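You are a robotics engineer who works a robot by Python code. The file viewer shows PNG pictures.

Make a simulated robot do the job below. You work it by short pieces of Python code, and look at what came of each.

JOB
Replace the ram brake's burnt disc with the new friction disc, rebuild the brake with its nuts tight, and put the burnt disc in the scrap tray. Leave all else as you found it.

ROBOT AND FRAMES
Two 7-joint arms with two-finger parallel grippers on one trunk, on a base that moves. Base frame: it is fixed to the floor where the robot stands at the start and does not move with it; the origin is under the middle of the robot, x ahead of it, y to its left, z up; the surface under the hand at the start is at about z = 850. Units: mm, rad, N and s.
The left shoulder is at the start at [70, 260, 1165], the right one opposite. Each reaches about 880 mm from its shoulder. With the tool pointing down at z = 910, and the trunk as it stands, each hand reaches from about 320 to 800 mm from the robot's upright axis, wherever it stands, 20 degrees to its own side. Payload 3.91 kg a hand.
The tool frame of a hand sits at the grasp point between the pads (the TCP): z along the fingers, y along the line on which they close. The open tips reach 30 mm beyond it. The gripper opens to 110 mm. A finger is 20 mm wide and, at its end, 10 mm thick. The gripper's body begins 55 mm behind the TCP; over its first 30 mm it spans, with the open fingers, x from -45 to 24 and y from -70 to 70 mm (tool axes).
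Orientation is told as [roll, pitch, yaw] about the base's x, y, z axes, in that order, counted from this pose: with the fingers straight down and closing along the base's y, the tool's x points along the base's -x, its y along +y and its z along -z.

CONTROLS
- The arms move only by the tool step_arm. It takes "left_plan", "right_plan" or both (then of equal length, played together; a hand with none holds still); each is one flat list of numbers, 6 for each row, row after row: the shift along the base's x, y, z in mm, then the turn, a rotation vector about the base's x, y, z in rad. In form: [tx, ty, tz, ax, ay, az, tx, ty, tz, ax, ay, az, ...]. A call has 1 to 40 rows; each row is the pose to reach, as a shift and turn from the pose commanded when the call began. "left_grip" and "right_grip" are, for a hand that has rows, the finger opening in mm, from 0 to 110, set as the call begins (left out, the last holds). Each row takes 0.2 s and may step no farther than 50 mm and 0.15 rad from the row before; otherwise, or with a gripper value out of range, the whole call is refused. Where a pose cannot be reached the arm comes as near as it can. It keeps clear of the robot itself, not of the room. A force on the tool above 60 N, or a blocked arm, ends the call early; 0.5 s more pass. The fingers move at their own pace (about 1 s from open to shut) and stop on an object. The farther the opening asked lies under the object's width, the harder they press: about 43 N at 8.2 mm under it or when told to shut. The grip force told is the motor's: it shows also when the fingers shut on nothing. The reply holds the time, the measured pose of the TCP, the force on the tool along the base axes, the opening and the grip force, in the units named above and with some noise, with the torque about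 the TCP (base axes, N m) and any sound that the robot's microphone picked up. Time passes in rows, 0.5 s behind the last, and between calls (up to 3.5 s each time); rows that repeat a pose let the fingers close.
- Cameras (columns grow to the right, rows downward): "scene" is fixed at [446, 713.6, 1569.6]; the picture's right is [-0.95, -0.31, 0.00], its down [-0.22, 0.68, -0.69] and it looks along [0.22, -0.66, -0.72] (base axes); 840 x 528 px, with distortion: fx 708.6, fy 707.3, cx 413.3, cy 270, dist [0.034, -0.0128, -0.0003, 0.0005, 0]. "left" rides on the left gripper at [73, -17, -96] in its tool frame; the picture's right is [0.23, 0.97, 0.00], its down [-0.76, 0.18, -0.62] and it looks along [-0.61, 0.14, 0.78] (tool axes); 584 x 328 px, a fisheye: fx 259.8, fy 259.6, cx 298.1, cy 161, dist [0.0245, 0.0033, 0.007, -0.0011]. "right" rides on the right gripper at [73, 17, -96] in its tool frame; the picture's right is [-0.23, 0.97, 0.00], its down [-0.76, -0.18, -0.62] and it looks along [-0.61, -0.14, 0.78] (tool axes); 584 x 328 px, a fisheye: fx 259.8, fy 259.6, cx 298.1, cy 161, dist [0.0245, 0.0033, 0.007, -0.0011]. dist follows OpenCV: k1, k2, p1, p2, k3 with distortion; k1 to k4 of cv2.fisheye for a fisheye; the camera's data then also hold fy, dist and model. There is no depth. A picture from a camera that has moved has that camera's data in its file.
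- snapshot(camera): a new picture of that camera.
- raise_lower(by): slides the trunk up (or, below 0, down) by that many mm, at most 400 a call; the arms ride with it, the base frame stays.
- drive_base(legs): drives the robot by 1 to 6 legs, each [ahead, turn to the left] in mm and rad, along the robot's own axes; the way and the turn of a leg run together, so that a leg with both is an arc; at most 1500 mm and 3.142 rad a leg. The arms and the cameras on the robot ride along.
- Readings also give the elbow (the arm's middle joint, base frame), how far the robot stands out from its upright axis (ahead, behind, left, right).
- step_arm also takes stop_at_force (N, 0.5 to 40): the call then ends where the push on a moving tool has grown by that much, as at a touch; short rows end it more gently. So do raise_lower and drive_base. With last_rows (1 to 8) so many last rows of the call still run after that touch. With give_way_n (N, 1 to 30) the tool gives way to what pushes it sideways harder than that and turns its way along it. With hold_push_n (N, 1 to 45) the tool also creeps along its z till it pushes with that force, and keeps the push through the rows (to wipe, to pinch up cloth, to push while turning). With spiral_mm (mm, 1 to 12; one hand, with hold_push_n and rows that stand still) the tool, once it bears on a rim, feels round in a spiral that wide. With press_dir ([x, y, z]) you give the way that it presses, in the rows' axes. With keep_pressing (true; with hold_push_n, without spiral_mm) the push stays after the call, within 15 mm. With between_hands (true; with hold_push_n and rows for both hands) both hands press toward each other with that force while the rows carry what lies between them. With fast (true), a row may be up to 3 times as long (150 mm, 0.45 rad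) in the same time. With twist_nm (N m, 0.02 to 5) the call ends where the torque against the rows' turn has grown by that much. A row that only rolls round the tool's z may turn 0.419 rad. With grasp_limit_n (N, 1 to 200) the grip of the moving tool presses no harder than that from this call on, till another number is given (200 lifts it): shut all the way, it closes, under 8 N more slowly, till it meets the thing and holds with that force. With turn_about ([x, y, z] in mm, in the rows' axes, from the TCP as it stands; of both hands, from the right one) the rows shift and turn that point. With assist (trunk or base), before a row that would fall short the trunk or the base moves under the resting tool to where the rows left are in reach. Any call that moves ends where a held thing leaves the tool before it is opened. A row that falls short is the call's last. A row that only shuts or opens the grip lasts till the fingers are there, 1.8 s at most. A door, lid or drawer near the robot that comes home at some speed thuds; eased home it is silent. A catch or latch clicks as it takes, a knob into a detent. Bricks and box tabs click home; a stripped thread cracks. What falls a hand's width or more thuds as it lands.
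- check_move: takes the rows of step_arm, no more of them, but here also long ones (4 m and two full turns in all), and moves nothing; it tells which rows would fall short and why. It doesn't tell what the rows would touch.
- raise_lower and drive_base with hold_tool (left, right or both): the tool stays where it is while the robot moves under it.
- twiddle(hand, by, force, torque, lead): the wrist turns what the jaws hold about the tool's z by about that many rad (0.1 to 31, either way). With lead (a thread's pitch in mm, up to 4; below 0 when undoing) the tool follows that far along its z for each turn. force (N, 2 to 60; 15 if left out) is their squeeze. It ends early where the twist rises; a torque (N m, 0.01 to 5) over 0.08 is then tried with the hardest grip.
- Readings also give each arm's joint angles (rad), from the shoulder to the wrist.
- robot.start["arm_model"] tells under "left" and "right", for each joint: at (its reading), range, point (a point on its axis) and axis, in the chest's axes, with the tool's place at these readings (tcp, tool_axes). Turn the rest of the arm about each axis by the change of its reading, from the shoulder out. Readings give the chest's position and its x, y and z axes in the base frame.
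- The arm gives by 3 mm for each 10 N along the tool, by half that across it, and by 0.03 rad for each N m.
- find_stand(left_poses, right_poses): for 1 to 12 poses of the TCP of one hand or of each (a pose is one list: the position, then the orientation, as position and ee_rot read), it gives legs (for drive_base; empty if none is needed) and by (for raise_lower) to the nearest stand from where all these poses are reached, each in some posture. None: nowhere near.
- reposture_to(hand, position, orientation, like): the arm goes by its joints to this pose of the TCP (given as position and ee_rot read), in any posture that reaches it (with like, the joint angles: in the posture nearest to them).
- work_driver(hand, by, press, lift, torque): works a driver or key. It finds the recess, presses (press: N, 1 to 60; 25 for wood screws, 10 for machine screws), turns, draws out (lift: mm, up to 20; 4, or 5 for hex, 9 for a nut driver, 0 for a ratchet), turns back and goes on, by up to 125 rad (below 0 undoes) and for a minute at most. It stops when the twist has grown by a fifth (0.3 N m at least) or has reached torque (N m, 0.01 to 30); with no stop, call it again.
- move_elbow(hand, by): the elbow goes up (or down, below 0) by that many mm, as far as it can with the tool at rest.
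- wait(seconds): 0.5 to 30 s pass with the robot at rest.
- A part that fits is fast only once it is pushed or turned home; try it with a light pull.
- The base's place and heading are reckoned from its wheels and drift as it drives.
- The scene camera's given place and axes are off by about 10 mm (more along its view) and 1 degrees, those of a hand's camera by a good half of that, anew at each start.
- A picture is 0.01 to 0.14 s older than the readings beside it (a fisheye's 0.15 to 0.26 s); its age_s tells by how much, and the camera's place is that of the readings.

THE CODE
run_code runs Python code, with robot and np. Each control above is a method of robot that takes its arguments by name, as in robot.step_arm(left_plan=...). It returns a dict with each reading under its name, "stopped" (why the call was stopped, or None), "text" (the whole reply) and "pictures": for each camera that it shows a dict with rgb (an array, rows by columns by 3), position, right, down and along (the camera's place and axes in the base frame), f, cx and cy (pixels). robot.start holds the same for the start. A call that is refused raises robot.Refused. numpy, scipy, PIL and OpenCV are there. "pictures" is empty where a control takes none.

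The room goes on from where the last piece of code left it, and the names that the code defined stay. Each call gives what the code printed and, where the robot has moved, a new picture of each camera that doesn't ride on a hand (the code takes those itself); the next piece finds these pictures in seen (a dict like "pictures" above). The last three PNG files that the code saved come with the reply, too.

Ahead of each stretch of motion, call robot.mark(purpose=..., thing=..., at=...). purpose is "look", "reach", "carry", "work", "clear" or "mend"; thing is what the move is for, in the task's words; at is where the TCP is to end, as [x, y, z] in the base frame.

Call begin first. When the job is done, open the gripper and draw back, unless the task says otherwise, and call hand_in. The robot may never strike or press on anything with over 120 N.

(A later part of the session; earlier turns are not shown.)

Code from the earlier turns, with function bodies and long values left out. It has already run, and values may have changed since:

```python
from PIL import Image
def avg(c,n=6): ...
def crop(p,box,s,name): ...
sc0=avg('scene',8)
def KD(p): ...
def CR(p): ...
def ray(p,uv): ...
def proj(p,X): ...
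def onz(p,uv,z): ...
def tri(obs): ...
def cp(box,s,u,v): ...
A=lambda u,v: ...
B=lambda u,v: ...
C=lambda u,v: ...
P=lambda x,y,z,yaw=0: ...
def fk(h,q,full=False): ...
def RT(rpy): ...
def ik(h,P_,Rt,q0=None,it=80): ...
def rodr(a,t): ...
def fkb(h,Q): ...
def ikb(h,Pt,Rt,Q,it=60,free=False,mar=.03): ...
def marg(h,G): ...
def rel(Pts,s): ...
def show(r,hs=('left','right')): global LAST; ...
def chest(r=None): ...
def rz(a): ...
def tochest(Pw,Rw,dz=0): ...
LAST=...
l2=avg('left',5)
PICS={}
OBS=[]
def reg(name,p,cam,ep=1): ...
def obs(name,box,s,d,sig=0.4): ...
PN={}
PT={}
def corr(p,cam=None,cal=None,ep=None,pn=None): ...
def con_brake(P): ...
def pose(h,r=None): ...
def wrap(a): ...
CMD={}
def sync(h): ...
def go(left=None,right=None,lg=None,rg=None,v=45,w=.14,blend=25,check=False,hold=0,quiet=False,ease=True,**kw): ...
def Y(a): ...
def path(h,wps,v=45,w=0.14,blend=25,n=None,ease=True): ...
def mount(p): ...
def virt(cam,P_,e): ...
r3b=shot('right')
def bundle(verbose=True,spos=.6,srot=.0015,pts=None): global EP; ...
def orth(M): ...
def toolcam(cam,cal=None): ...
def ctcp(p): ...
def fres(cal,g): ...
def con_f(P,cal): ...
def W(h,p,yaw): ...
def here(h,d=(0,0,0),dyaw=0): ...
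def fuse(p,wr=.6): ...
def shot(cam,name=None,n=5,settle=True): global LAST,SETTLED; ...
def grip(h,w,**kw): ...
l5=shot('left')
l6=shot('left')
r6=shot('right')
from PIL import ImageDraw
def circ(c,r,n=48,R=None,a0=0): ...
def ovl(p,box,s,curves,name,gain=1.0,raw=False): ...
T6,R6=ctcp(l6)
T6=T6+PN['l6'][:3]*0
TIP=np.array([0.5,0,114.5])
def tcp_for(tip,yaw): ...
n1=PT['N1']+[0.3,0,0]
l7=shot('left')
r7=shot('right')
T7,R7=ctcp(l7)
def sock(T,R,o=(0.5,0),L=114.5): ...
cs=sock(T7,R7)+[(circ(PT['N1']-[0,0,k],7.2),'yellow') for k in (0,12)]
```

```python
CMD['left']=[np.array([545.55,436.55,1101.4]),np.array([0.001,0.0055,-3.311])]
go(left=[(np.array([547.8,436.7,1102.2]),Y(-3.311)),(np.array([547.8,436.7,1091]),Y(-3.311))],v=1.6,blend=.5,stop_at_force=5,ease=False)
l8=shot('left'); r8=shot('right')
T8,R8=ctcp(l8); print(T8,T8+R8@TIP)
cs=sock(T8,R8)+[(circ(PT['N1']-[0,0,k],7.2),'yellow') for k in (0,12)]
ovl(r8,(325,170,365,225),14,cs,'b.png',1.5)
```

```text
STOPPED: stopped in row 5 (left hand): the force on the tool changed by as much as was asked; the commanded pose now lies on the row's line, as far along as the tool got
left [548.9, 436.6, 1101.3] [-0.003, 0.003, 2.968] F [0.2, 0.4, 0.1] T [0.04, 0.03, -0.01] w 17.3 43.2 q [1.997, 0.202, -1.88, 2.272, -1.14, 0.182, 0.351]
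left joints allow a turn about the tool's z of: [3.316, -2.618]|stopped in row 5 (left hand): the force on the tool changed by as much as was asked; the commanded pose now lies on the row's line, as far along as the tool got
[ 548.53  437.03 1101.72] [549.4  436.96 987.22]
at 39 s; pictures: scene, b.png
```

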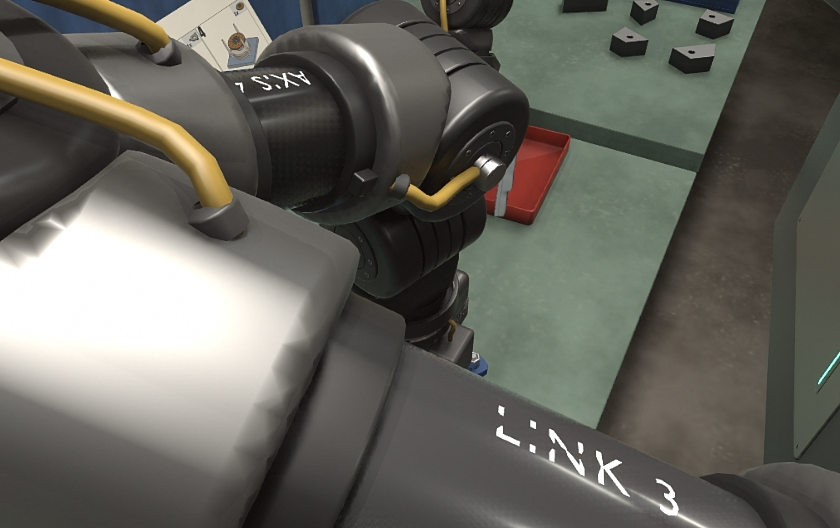

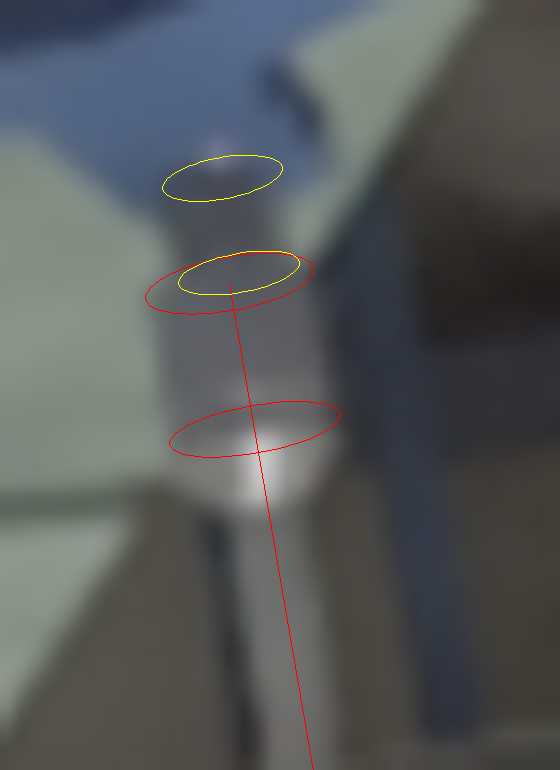

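```python
def turn(h,ang,step=.06,shift=(0,0,0),hold=0,**kw):
    n=int(np.ceil(abs(ang)/step)); rows=[np.r_[np.array(shift)*min(1,(i+1)/2),0,0,ang*(i+1)/n] for i in range(n)]; rows+=[rows[-1]]*hold
    r=robot.step_arm(**{h+'_plan':[float(a) for a in np.ravel(rows)]},**kw); show(r,(h,))
    extra=[l for l in r['text'].split('\n') if not l.startswith(('t:','left_','right_','trunk','robot x','stands','chest','stopped'))]
    if extra: print('|'.join(extra))
    p,e=pose(h); y0=CMD[h][1][2]
    if r.get('stopped'):
        d=wrap(e[2]-y0-ang/2)+ang/2; CMD[h][1][2]=y0+d
    else: CMD[h][1][2]=y0+ang
    CMD[h][0]=CMD[h][0]+shift
    if r.get('stopped') or 'hold_push_n' in kw: CMD[h][0][2]=p[2]
    return r
CMD['left']=[np.array([547.8,436.7,1101.3]),Y(-3.311)]
r=turn('left',1.1,step=.06,shift=(-.5,0,0),hold_push_n=6,twist_nm=.3)
```

```text
STOPPED: stopped in row 13 (left hand): the torque grew by the amount asked; the commanded pose is now the measured one
left [546.7, 436.9, 1097.1] [0.003, 0.003, -2.703] F [-0.1, 0.6, -0.6] T [-0.02, 0.03, 0.0] w 17.3 43.0 q [1.97, 0.206, -1.861, 2.274, -1.166, 0.168, 0.963]
left joints allow a turn about the tool's z of: [3.84, -1.92]
at 42 s; pictures: scene
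```

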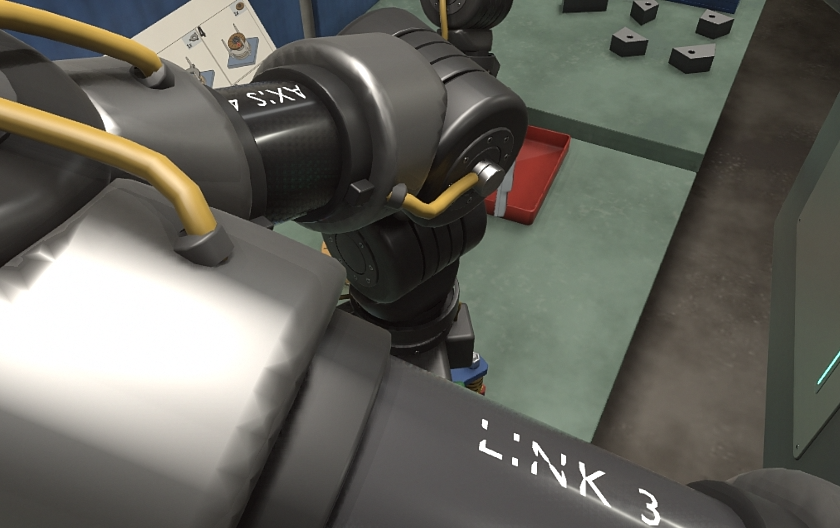

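```python
CMD['left']=[pose('left')[0],np.array([.003,.003,-2.703])]
go(left=[(CMD['left'][0]+[.3,0,-9],np.array([.001,.001,-2.76]))],v=1.5,stop_at_force=6,ease=False)
```

```text
left [547.6, 436.3, 1090.2] [-0.003, -0.004, -2.761] F [-0.5, -1.5, -1.2] T [-0.09, 0.03, -0.01] w 17.3 43.5 q [1.951, 0.204, -1.871, 2.265, -1.164, 0.154, 0.897]
left joints allow a turn about the tool's z of: [3.84, -2.094]
  meas-cmd [ 0.6 -0.6  2.1] [-4. -5. -1.]
at 43 s; pictures: scene
```

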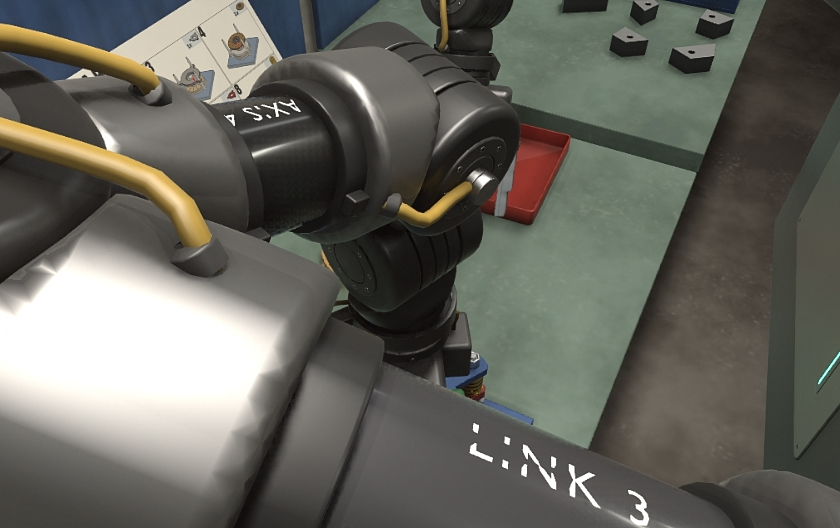

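```python
def tstep(h,d):
    global LAST
    r=robot.step_arm(**{h+'_plan':[0,0,0,0,0,d]}); LAST=r; CMD[h][1][2]+=d
    print('cmd %.3f meas %.3f'%(wrap(CMD[h][1][2]),r[h+'_ee_rot'][2]),'T',r[h+'_ft_torque'],'F',r[h+'_force'],'w',r[h+'_grip_width'],r['stopped'] or '',[l for l in r['text'].split('\n') if 'sound' in l or 'hear' in l])
    return r
mx=0
for i in range(12):
    r=tstep('left',.08 if i==0 else .035); t=abs(r['left_ft_torque'][2]); mx=max(mx,t)
    if r['stopped'] or t>2.5 or (mx>.3 and t<mx*.6) or r['left_grip_width']>21: break
```

```text
cmd -2.680 meas -2.688 T [-0.03, 0.04, -0.01] F [-0.2, -0.2, -1.1] w 17.3  []
cmd -2.645 meas -2.662 T [-0.07, -0.08, -0.25] F [0.8, -1.7, -1.6] w 17.3  []
cmd -2.610 meas -2.640 T [-0.02, 0.07, -0.79] F [-1.3, -2.0, -0.2] w 17.3  []
cmd -2.575 meas -2.601 T [-0.01, -0.03, -0.78] F [-0.5, -2.6, -0.2] w 17.3  []
cmd -2.540 meas -2.569 T [0.04, 0.02, -0.71] F [-1.8, -1.6, 0.0] w 17.3  []
cmd -2.505 meas -2.530 T [0.05, 0.04, -0.7] F [-1.7, -2.3, 1.8] w 17.3  []
cmd -2.470 meas -2.490 T [0.01, 0.03, -0.56] F [-0.4, -2.3, 2.2] w 17.3  []
cmd -2.435 meas -2.453 T [0.02, 0.05, -0.52] F [0.2, -1.9, 3.1] w 17.3  []
cmd -2.400 meas -2.415 T [-0.01, 0.0, -0.42] F [1.8, -1.1, 3.7] w 17.3  []
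at 48 s; pictures: scene
```

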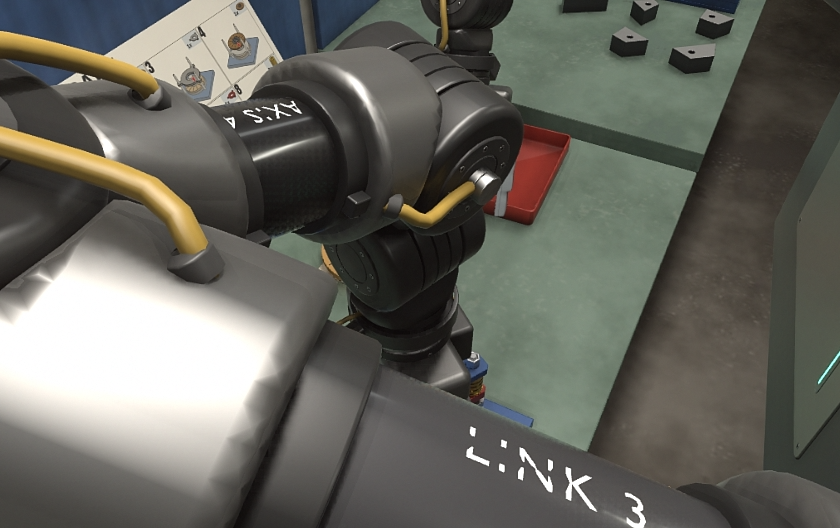

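```python
r=turn('left',1.2,step=.2,shift=(0,0,.8))
```

```text
left [548.6, 437.6, 1088.8] [0.001, -0.008, -1.199] F [0.4, -2.8, 0.2] T [-0.36, -0.09, -0.02] w 17.3 43.2 q [1.936, 0.213, -1.85, 2.276, -1.187, 0.138, 2.466]
left joints allow a turn about the tool's z of: [5.411, -0.524]
at 49 s; pictures: scene
```

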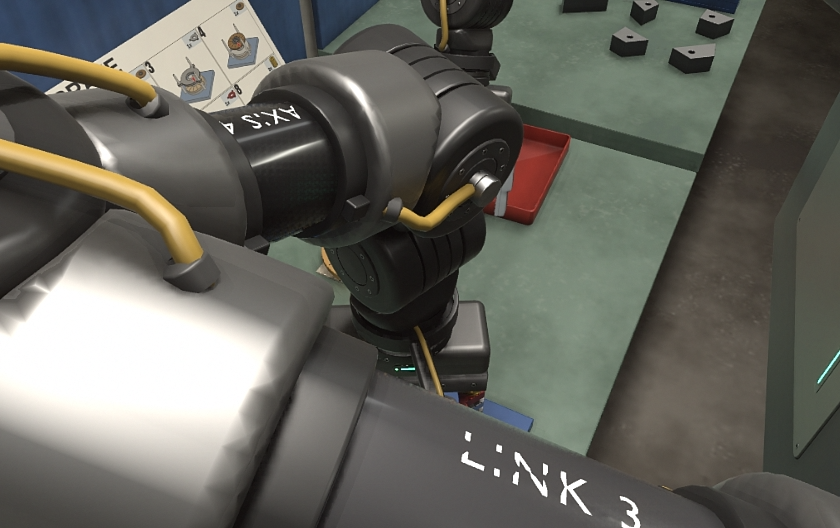

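```python
robot.mark(purpose='carry',thing='socket wrench to nut 2',at=[524,300,1107])
p=CMD['left'][0]; CMD['left'][1]=np.array([0.001,0.001,CMD['left'][1][2]]); y=CMD['left'][1][2]
go(left=[(p+[0,-.8,4],Y(y-.04)),(p+[0,-.8,24],Y(y-.04))],v=8,blend=2,ease=False)
t2=tcp_for(PT['N2']+[0,0,7],-3.834)
args=dict(left=[(CMD['left'][0]+[-3,-20,10],Y(y-.4)),(t2+[0,0,14],Y(-3.834)),(t2,Y(-3.834))])
go(**args,v=20,blend=8)
l9=shot('left'); r9=shot('right')
T9,R9=ctcp(l9); print(T9,T9+R9@TIP,PT['N2'])
cs=sock(T9,R9)+[(circ(PT['N2']-[0,0,k],7.2),'yellow') for k in (0,12)]
ovl(l9,(270,40,330,110),16,cs,'a.png',1.5); ovl(r9,(340,125,400,200),16,cs,'b.png',1.5); crop(l9,(150,0,450,200),4.5,'c.png')
```

```text
left [547.0, 436.4, 1113.4] [0.003, -0.006, -1.244] F [-0.1, 0.0, -1.5] T [0.0, -0.01, -0.03] w 17.3 42.5 q [1.995, 0.216, -1.826, 2.281, -1.18, 0.208, 2.431]
left joints allow a turn about the tool's z of: [5.411, -0.524]
  meas-cmd [0.  0.3 0.5] [ 3. -6. -4.]
left [525.3, 301.3, 1108.7] [0.005, -0.003, 2.449] F [-0.3, 0.2, -0.8] T [-0.01, -0.02, -0.03] w 17.3 42.8 q [2.051, -0.161, -1.855, 1.984, -1.047, 0.295, -0.061]
left joints allow a turn about the tool's z of: [2.967, -3.142]
  meas-cmd [1.2  0.87 1.04] [ 5. -3. -0.]
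[ 525.16  301.76 1109.51] [525.15 301.32 995.01] [524.49 300.11 986.16]
at 56 s; pictures: scene, a.png, b.png, c.png
```

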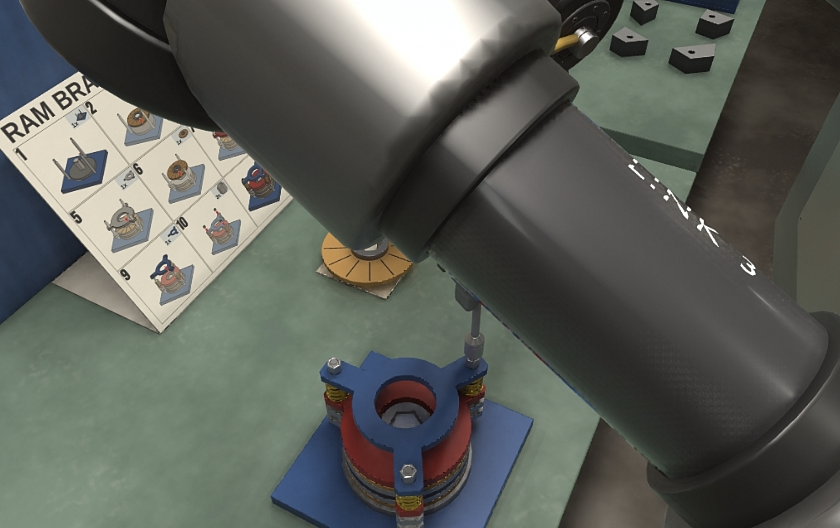

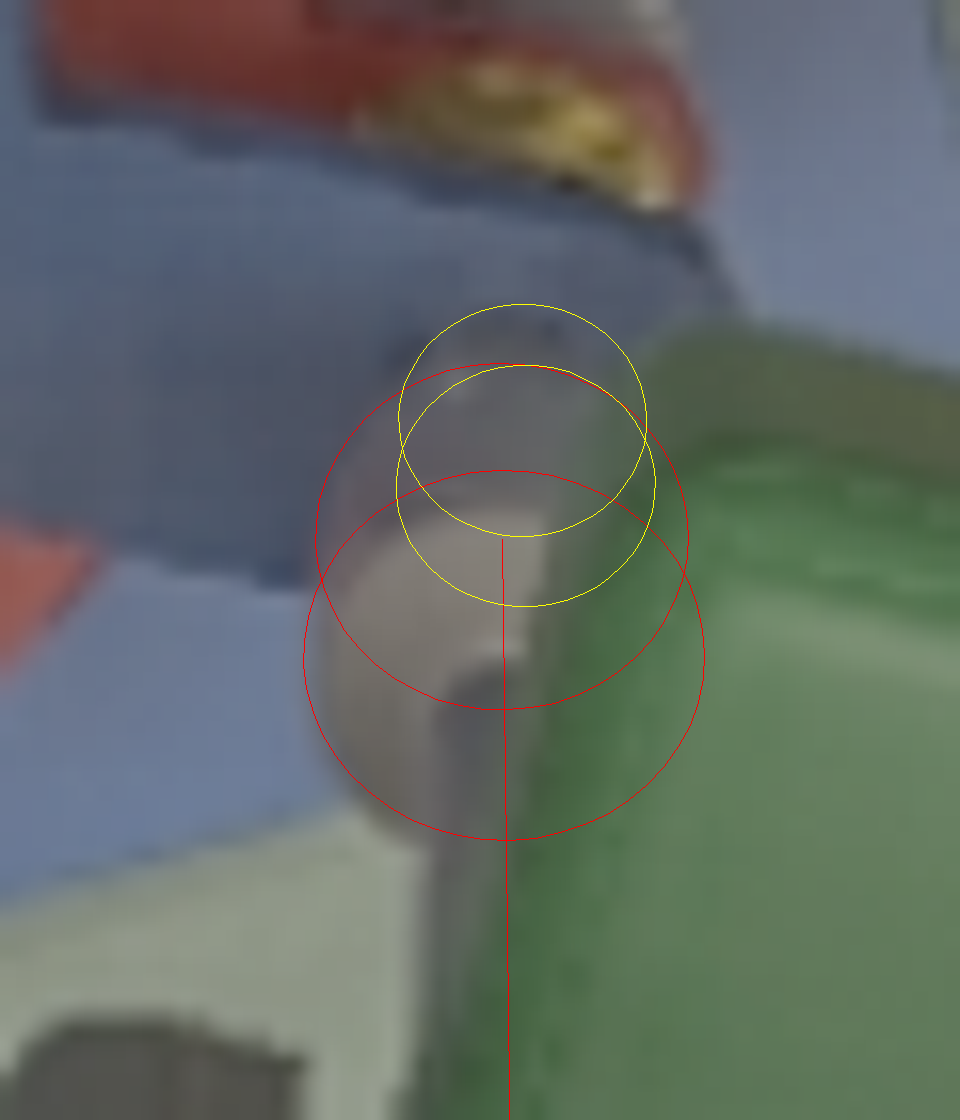

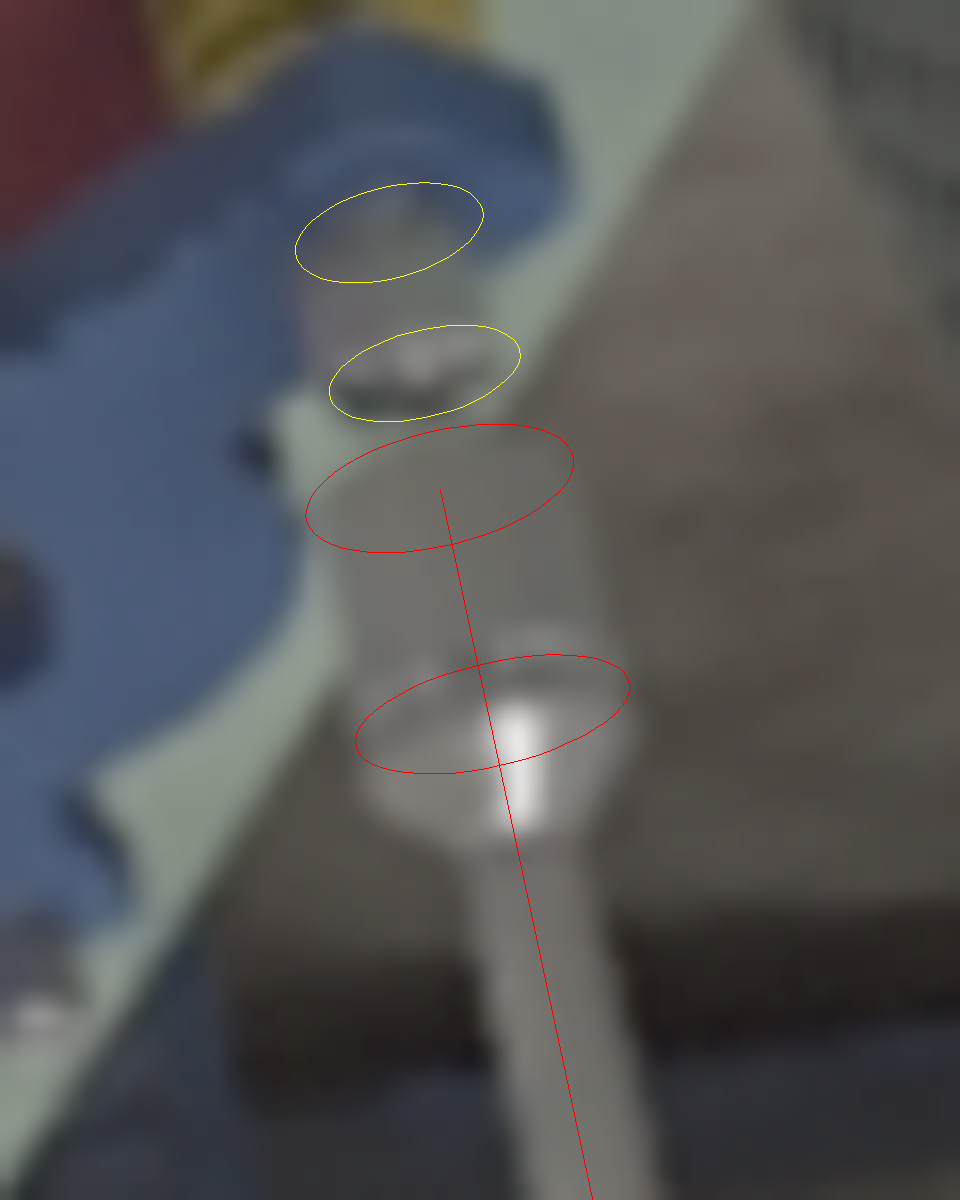

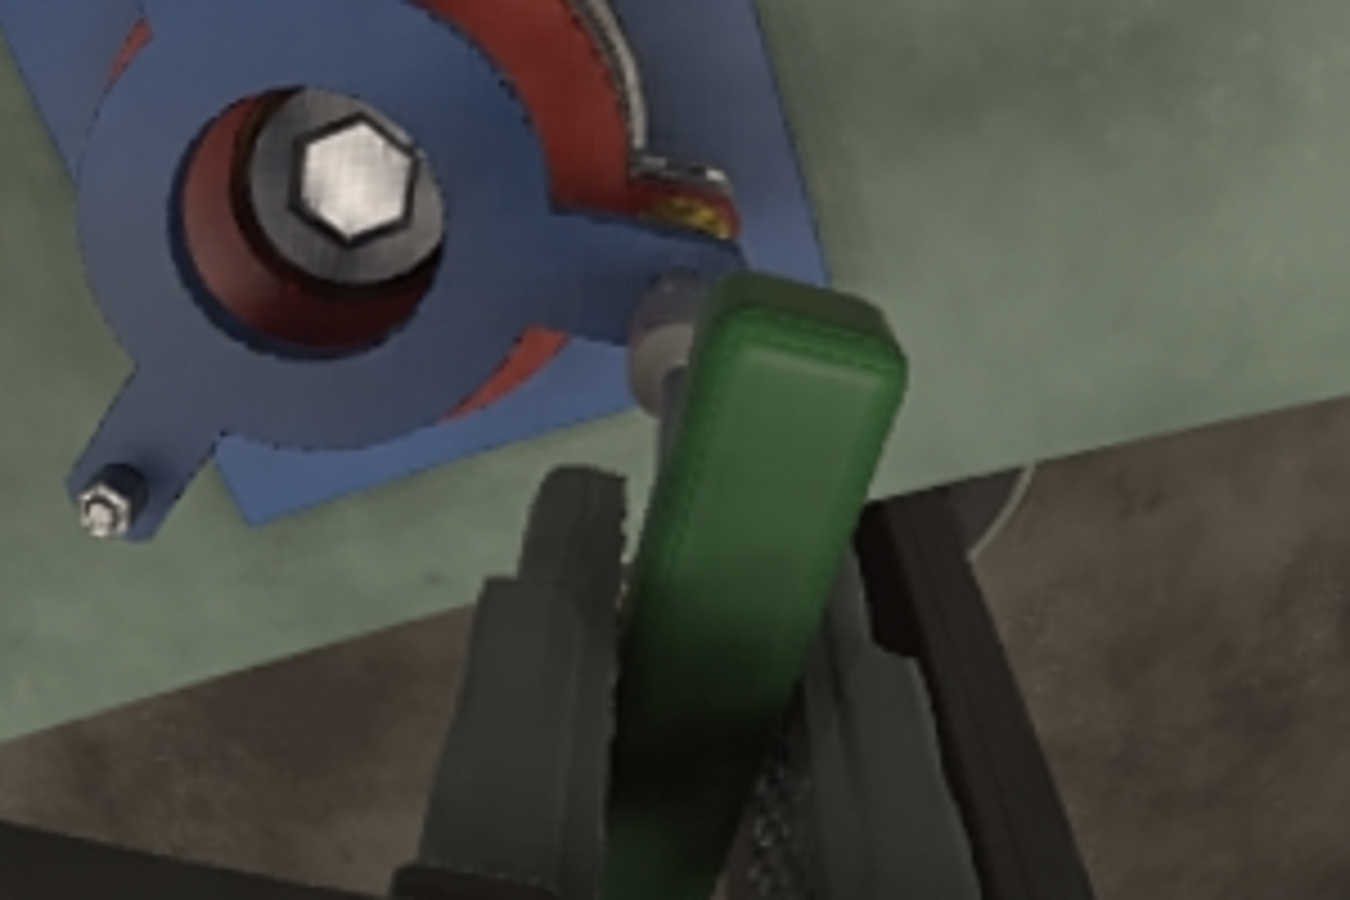

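```python
TIP=np.array([0.1,0,114.5])
robot.mark(purpose='work',thing='loosen nut 2 with the socket wrench',at=[524,300,1090])
go(left=[here('left',(-.1,-1.2,-4)),here('left',(-.1,-1.2,-18))],v=2.5,blend=1,stop_at_force=5,ease=False)
```

```text
STOPPED: stopped in row 6 (left hand): the force on the tool changed by as much as was asked; the commanded pose now lies on the row's line, as far along as the tool got
left [524.7, 298.5, 1102.5] [0.004, -0.003, 2.449] F [-0.9, 0.3, 0.9] T [0.05, 0.02, -0.01] w 17.3 43.0 q [2.035, -0.171, -1.862, 1.979, -1.047, 0.279, -0.056]
left joints allow a turn about the tool's z of: [2.967, -3.142]|stopped in row 6 (left hand): the force on the tool changed by as much as was asked; the commanded pose now lies on the row's line, as far along as the tool got
at 57 s; pictures: scene
```

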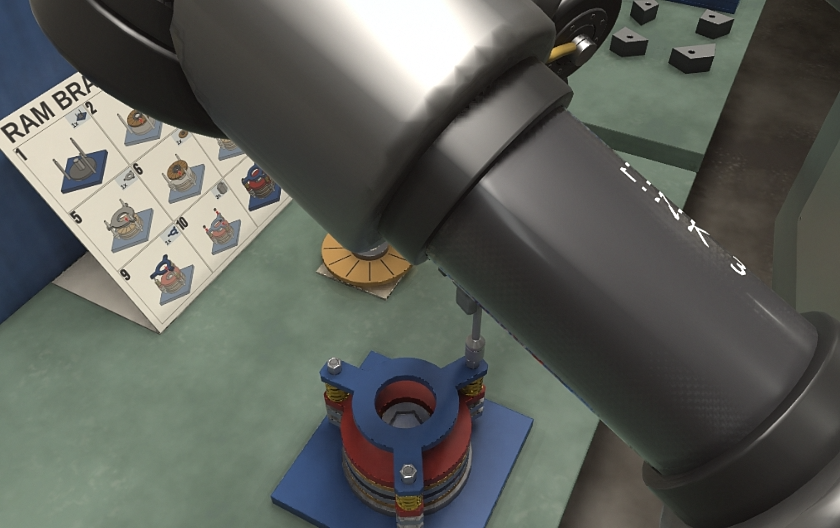

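```python
l10=shot('left'); r10=shot('right'); s10=shot('scene')
T9,R9=ctcp(l10); print(T9,l10['Tcam'],l10['tcp'],T9+R9@TIP,PT['N2'])
cs=sock(T9,R9,TIP[:2])+[(circ(PT['N2']-[0,0,k],7.2),'yellow') for k in (0,12)]
crop(l10,(150,0,450,200),4.5,'c.png'); ovl(r10,(340,125,400,200),12,cs,'b.png',1.5); ovl(s10,(455,325,495,380),16,cs,'a.png',1.3)
```

```text
[ 524.19  299.16 1102.59] [ 523.42  300.01 1102.73] [ 524.7  298.6 1102.5] [523.8  299.05 988.09] [524.49 300.11 986.16]
at 58 s; pictures: scene, c.png, b.png, a.png
```

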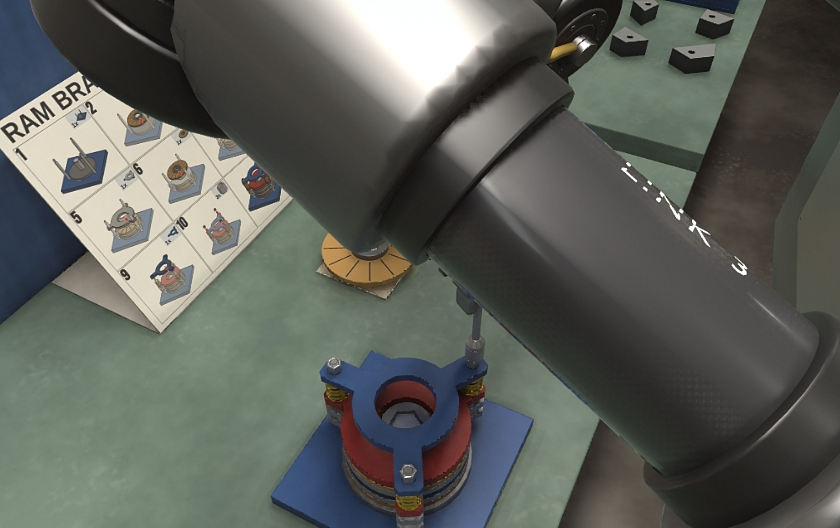

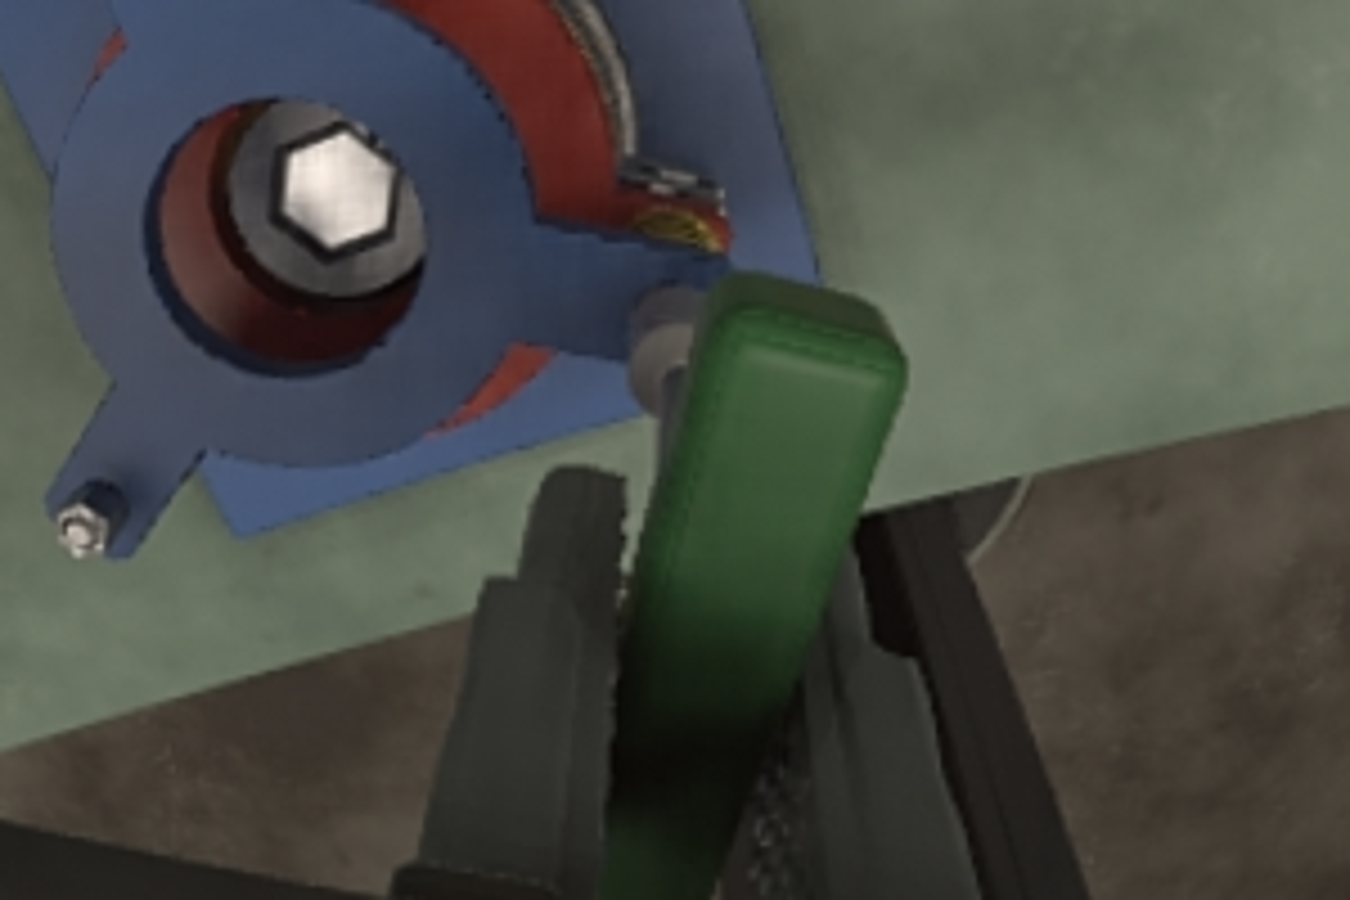

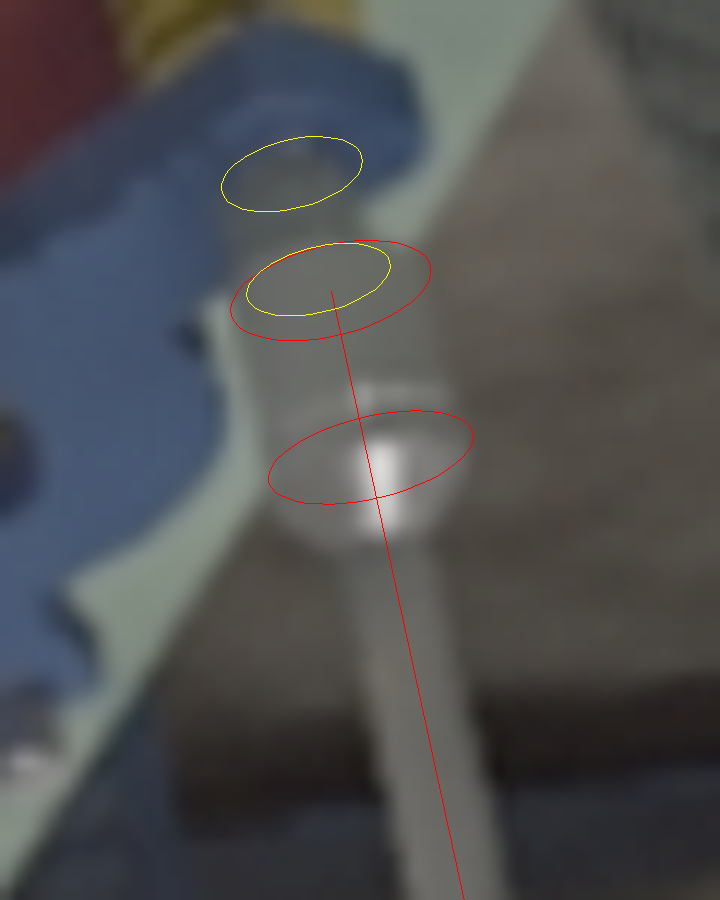

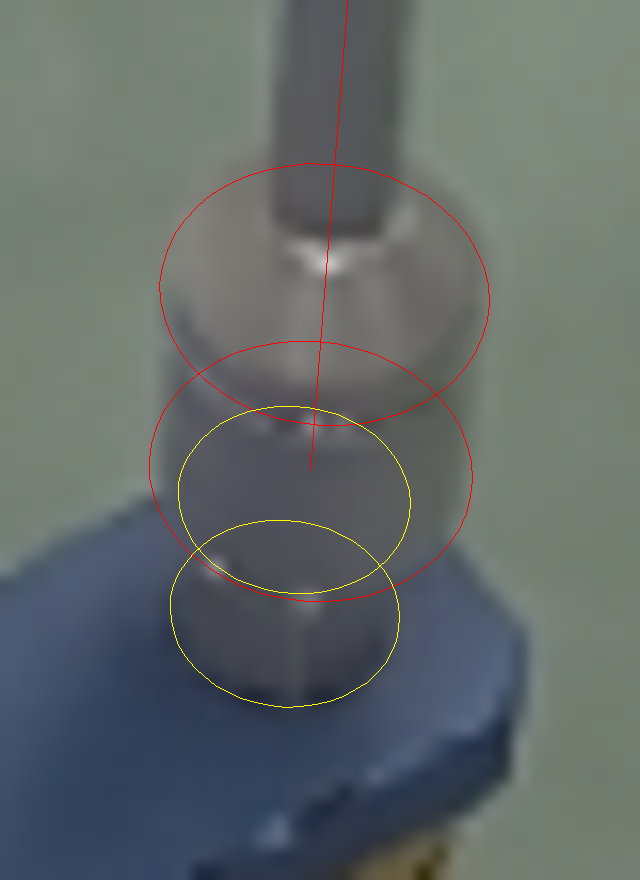

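```python
CMD['left']=[np.array([524.0,299.2,1102.0]),Y(-3.834)]
go(left=[here('left',(.7,1.0,0.3))],ease=False,quiet=True)
def spiral(h,mm=2.5,push=6,n=6,**kw):
    r=robot.step_arm(**{h+'_plan':[0]*6*n},hold_push_n=push,spiral_mm=mm,**kw); show(r,(h,))
    extra=[l for l in r['text'].split('\n') if not l.startswith(('t:','left','right','trunk','robot x','stands','chest','stopped'))]
    if extra: print('|'.join(extra))
    p,e=pose(h); CMD[h][0]=p; return r
r=spiral('left')
```

```text
left joints allow a turn about the tool's z of: [2.967, -3.142]
STOPPED: stopped in row 6 (left hand): it sank and bears again, or is held from two sides; the commanded pose is now the measured one
left [526.1, 301.3, 1089.0] [0.006, -0.005, 2.449] F [-0.1, 1.0, -0.5] T [0.04, -0.02, -0.02] w 17.3 43.3 q [2.007, -0.173, -1.88, 1.979, -1.045, 0.251, -0.061]
the left tool went since the first touch: [0.7, 1.1, -12.4]
at 63 s; pictures: scene
```

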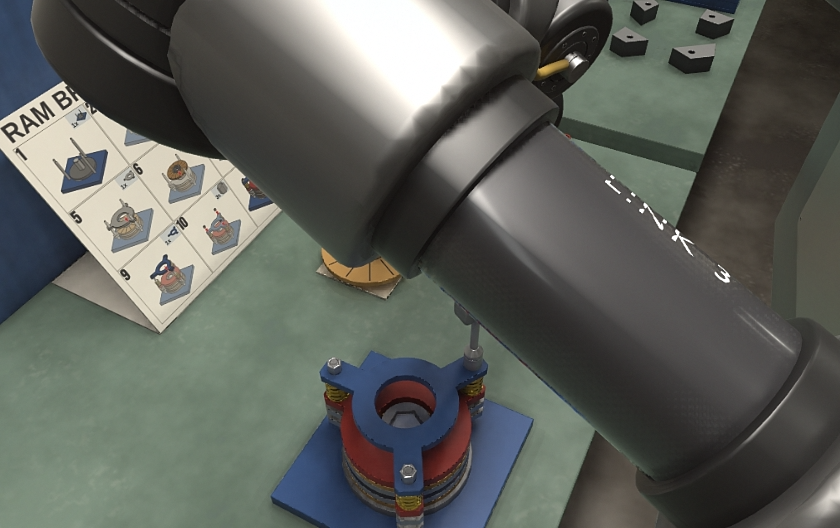

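```python
CMD['left']=[np.array([526.1,301.3,1089.0]),np.array([.006,-.005,-3.834])]
c=np.array([524.9,300.7,1090.0])
go(left=[(c,Y(-3.72)),(c+[0,0,.3],Y(-3.834+1.55))],w=.12,blend=0.1,twist_nm=2.5)
```

```text
left [523.6, 300.2, 1091.6] [-0.001, 0.002, -2.286] F [0.5, -1.7, -1.5] T [-0.17, 0.01, -0.02] w 17.3 43.0 q [1.925, -0.155, -1.773, 1.974, -1.199, 0.222, 1.471]
left joints allow a turn about the tool's z of: [4.538, -1.571]
  meas-cmd [-1.3 -0.5  1.3] [-1.  2. -2.]
at 66 s; pictures: scene
```

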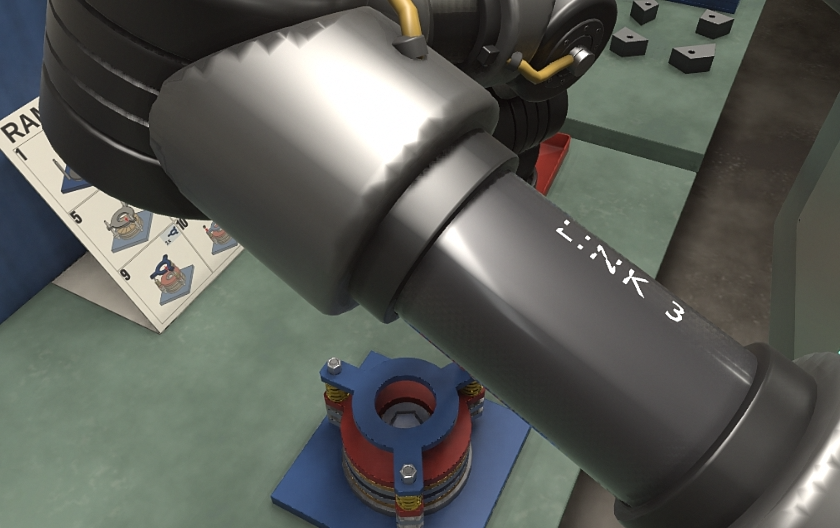

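```python
robot.mark(purpose='carry',thing='socket wrench to nut 3',at=[654,348,1107])
p=CMD['left'][0].copy(); y=CMD['left'][1][2]
t3=tcp_for(PT['N3']+[0.3,0.3,6],-2.787)
go(left=[(p+[0,-.4,4],Y(y-.05)),(p+[0,-.4,20],Y(y-.05))],v=8,blend=2,ease=False,quiet=True)
go(left=[(p+[10,3,32],Y(y-.1)),(t3+[0,0,14],Y(-2.787)),(t3,Y(-2.787))],v=22,blend=8)
robot.mark(purpose='work',thing='loosen nut 3 with the socket wrench',at=[654,348,1090])
go(left=[here('left',(0,0,-17))],v=2.5,stop_at_force=5,ease=False)
l11=shot('left'); r11=shot('right'); s11=shot('scene')
T9,R9=ctcp(l11); print(T9,l11['Tcam'],l11['tcp'],T9+R9@TIP,PT['N3'])
cs=sock(T9,R9,TIP[:2])+[(circ(PT['N3']-[0,0,k],7.2),'yellow') for k in (0,12)]
ovl(r11,(240,150,295,215),12,cs,'b.png',1.5); ovl(s11,(310,330,355,385),16,cs,'a.png',1.3)
```

```text
left joints allow a turn about the tool's z of: [4.538, -1.571]
left [655.5, 348.7, 1108.2] [-0.002, 0.002, -2.787] F [0.6, -0.7, -0.9] T [0.0, -0.03, 0.03] w 17.3 42.4 q [1.97, -0.009, -1.948, 1.679, -1.152, 0.356, 0.522]
left joints allow a turn about the tool's z of: [3.84, -2.443]
  meas-cmd [1.   0.64 1.52] [-2.  2.  0.]
left [653.7, 349.8, 1090.3] [0.0, 0.004, -2.787] F [-0.6, -0.6, -1.6] T [-0.06, 0.05, 0.0] w 17.3 43.3 q [1.934, -0.01, -1.963, 1.681, -1.14, 0.316, 0.524]
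left joints allow a turn about the tool's z of: [3.84, -2.443]
  meas-cmd [-0.8   1.74  0.62] [0. 4. 0.]
[ 653.92  349.64 1090.1 ] [ 654.26  349.24 1089.8 ] [ 653.7  349.9 1090.3] [654.22 349.84 975.6 ] [654.3  347.79 986.18]
at 72 s; pictures: scene, b.png, a.png
```

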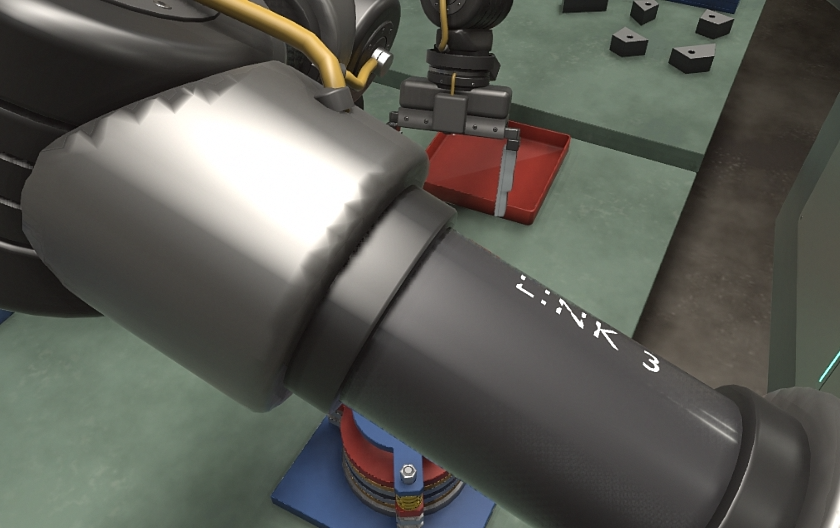

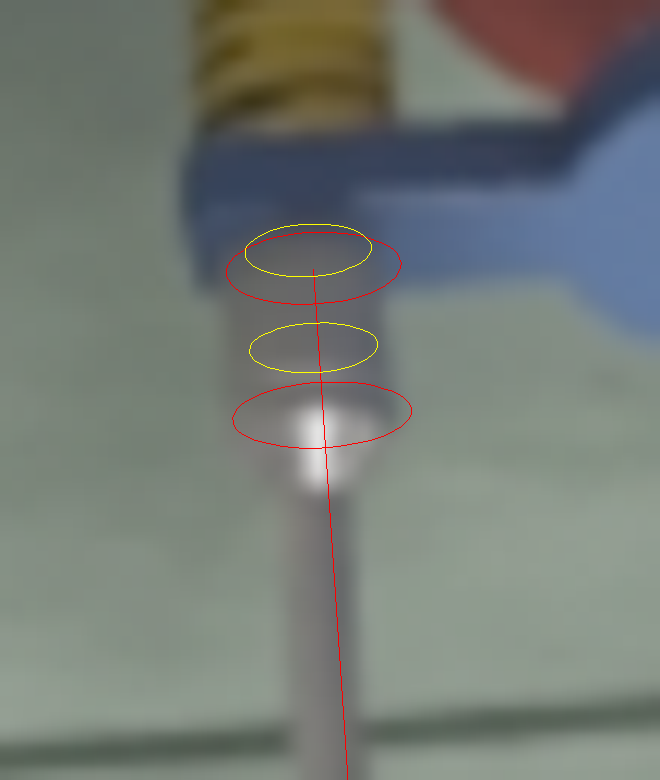

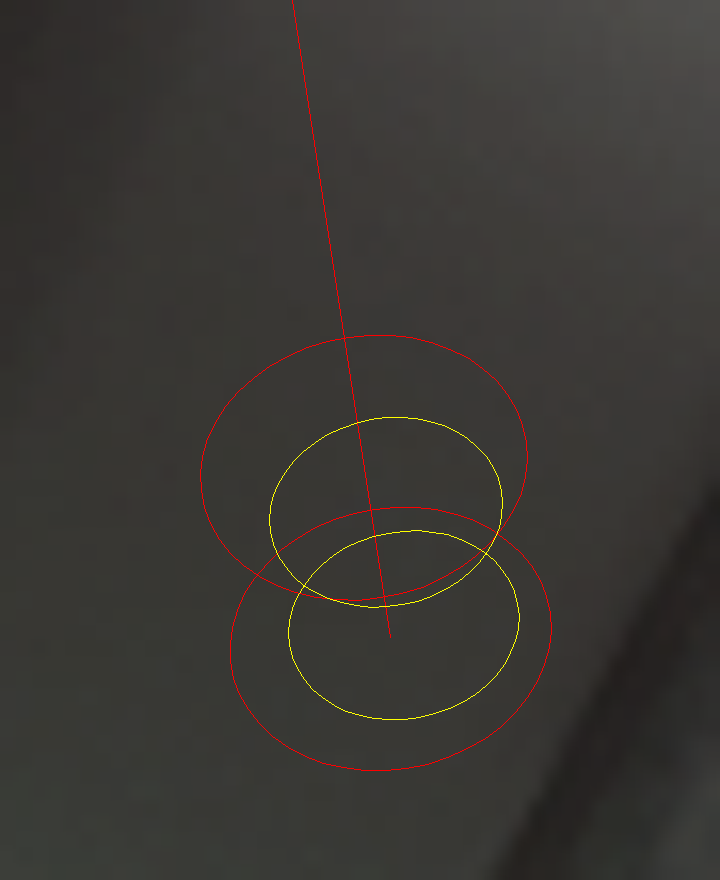

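```python
go(left=[here('left',(0,0,.8),1.55)],w=.12,twist_nm=2.5)
```

```text
left [654.3, 347.1, 1090.2] [0.0, 0.008, -1.235] F [2.0, 0.2, -0.7] T [0.01, -0.24, -0.01] w 17.3 42.6 q [1.894, -0.003, -1.897, 1.66, -1.223, 0.295, 2.047]
left joints allow a turn about the tool's z of: [5.236, -0.873]
  meas-cmd [-0.2  -0.96 -0.28] [0. 8. 2.]
at 75 s; pictures: scene
```

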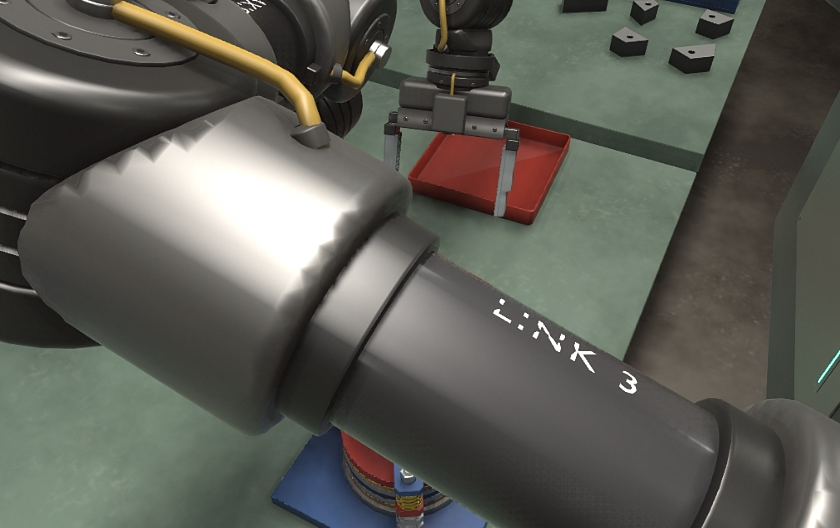

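```python
reg('l9',l9,'left'); reg('l10',l10,'left')
obs('l9',(150,0),4.5,dict(N1b=(101,514),PNL=(254,527),CA=(552,207),CB=(135,366),CC=(218,437),HX=(356,179)),.35)
obs('l10',(150,0),4.5,dict(N1b=(80,533),PNL=(241,538),CA=(536,216),CB=(116,383),CC=(201,454),HX=(338,188)),.35)
obs('l6',(180,0),5,dict(HX=(947,186),CD=(735,228),CE=(1193,376),CF=(1106,459)),.35)
obs('r2',(235,0),9,dict(HX=(622,664),CC=(810,548),CF=(410,587),CE=(358,712)),.5)
obs('r1',(220,10),8,dict(CC=(930,697),CF=(436,749),CD=(812,1172),CA=(654,1187)),.5)
obs('sc',(260,320),5,dict(CD=(667,638),CC=(806,636),CF=(980,330),CB0=(470,356),CE=(905,241)),.4)
for k in ('CA','CB','CC','CD','CE','CF','CB0'):
    oo=[o for o in OBS if o[1]==k]
    print(k,[(o[0],onz(corr(PICS[o[0]][0]),o[2],974)[:2].round(1)) for o in oo])
```

```text
CA [('l9', array([554.4, 315.5])), ('l10', array([554.3, 315.2])), ('r1', array([623.2, 339.5]))]
CB [('l9', array([570.8, 415. ])), ('l10', array([569.7, 414.9]))]
CC [('l9', array([546.2, 408.4])), ('l10', array([545.2, 408.1])), ('r2', array([545.8, 404.5])), ('r1', array([546.3, 403.4])), ('sc', array([546.1, 405.2]))]
CD [('l6', array([570.3, 413.3])), ('r1', array([627.7, 366.2])), ('sc', array([570.3, 413.2]))]
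CE [('l6', array([554. , 315.2])), ('r2', array([553.9, 314. ])), ('sc', array([553.3, 315.3]))]
CF [('l6', array([532.7, 329.3])), ('r2', array([532.8, 331.3])), ('r1', array([534.4, 330.9])), ('sc', array([533.3, 331.3]))]
CB0 [('sc', array([626.8, 366.8]))]
at 75 s; pictures: none, as the robot has not moved
```

```python
OBS[:]=[o for o in OBS if o[1] not in ('CA','CB','CC','CD','CE','CF','CB0')]
obs('l6',(180,0),5,dict(Kb=(735,228),Ka=(1193,376),Kd=(1106,459,.7)),.35)
obs('r2',(235,0),9,dict(Kc=(810,548),Kd=(410,587),Ka=(358,712)),.5)
obs('r1',(220,10),8,dict(Kc=(930,697),Kd=(436,749),Ke=(812,1172)),.5)
obs('sc',(260,320),5,dict(Kb=(667,638),Kc=(806,636),Kd=(980,330),Ke=(470,356),Ka=(905,241)),.4)
bundle(spos=.8,pts=['N1','N2','N3','N1b','HX','Ka','Kb','Kc','Kd','Ke','PNL','PFR'])
C0=(PT['N1']+PT['N2']+PT['N3'])/3; print(C0,[ (np.linalg.norm(PT[k]-C0),np.degrees(np.arctan2(*(PT[k]-C0)[1::-1]))) for k in('N1','N2','N3')])
cz=lambda z:np.r_[C0[:2],z]
cs=[(circ(cz(928),65),'yellow'),(circ(cz(928),29),'yellow'),(circ(cz(928),25),'cyan'),(circ(cz(918),65),'white'),(circ(cz(865),68),'white')]
ovl(r3b,(240,60,385,200),10,cs,'a.png',1.3); ovl(l2,(45,60,165,210),9,cs,'b.png',1.5); ovl(sc0,(310,340,500,528),7,cs,'c.png',1.2)
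```

```text
cost 50.40035293449515 185
scene [-1.84  8.93  5.11] [ 0.76  0.18 -0.7 ] +- [2.   2.01 1.71] [0.15 0.16 0.14]
left [-1.58  1.41 -4.27] [0.29 0.13 0.18] +- [0.42 0.41 0.55] [0.13 0.13 0.1 ]
right [ 4.15 -2.98  0.57] [ 0.24 -0.15 -0.18] +- [0.41 0.46 0.59] [0.12 0.1  0.1 ]
drift [-12.97   9.55] -0.29154258724589377
sc rms 0.18 []
l0 rms 0.33 [] [-0.3 -0.2  0.2] [ 0.   0.1 -0. ]
r0 rms 0.31 [] [0.2 0.2 0.1] [ 0.3  0.1 -0.3]
l1 rms 0.40 [] [-0.4 -0.4  0.1] [-0.4  0.8  1.2]
r1 rms 0.23 [] [-1.8 -1.1  0.6] [-0.7  0.3 -0.3]
l2 rms 0.41 [] [-0.   0.3  0.7] [ 0.4  0.4 -0.5]
r2 rms 0.28 [] [0.2 0.1 0.5] [ 0.1 -0.2  0.5]
l3 rms 0.29 [] [ 0.3  0.2 -0. ] [-0.2 -0.1  0.4]
r3 rms 0.17 [] [ 0.2  0.2 -0.3] [-0.2  0.  -0.5]
l4 rms 0.16 [] [ 0.   0.7 -0.9] [ 0.5 -0.  -0.2]
l6 rms 0.39 [] [ 0.1 -0.1 -0.6] [-0.  -0.   0.7]
l5 rms 0.27 [] [ 0.  -1.3  0.7] [-1.  -0.2  0.1]
r6 rms 0.38 [('N1', array([-0., -1.]))] [-0.1  0.3  0.1] [ 0.4 -0.4  0.2]
l9 rms 0.13 [] [-0.3 -0.  -0.1] [-0.  -0.1 -0.2]
l10 rms 0.13 [] [ 0.1 -0.1 -0.2] [-0.2 -0.1 -0.5]
N1 [548.04 436.44 986.24] +- [0.47 0.56 0.66]
N2 [524.51 300.07 986.19] +- [0.48 0.55 0.66]
N3 [654.32 347.86 986.22] +- [0.49 0.57 0.68]
N1b [549.16 434.3  992.37] +- [ 4.92 18.13 23.22]
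HX [575.86 362.21 928.75] +- [0.5  0.5  1.22]
Ka [553.72 314.4  972.82] +- [0.52 0.79 1.22]
Kb [570.35 413.18 974.13] +- [0.48 0.62 1.25]
Kc [546.54 404.04 972.23] +- [0.61 0.69 1.33]
Kd [533.34 331.28 974.85] +- [0.56 0.73 1.22]
Ke [627.01 366.62 974.08] +- [0.78 0.88 1.5 ]
PNL [490.1  482.69 865.44] +- [0.54 0.62 0.84]
PFR [660.91 241.   865.52] +- [0.63 0.62 0.85]
[575.62 361.46 986.22] [(np.float64(79.89354788175119), np.float64(110.19768463790633)), (np.float64(79.87972221773077), np.float64(-129.77976453497544)), (np.float64(79.85940095031293), np.float64(-9.799632061321589))]
at 75 s; pictures: a.png, b.png, c.png
```

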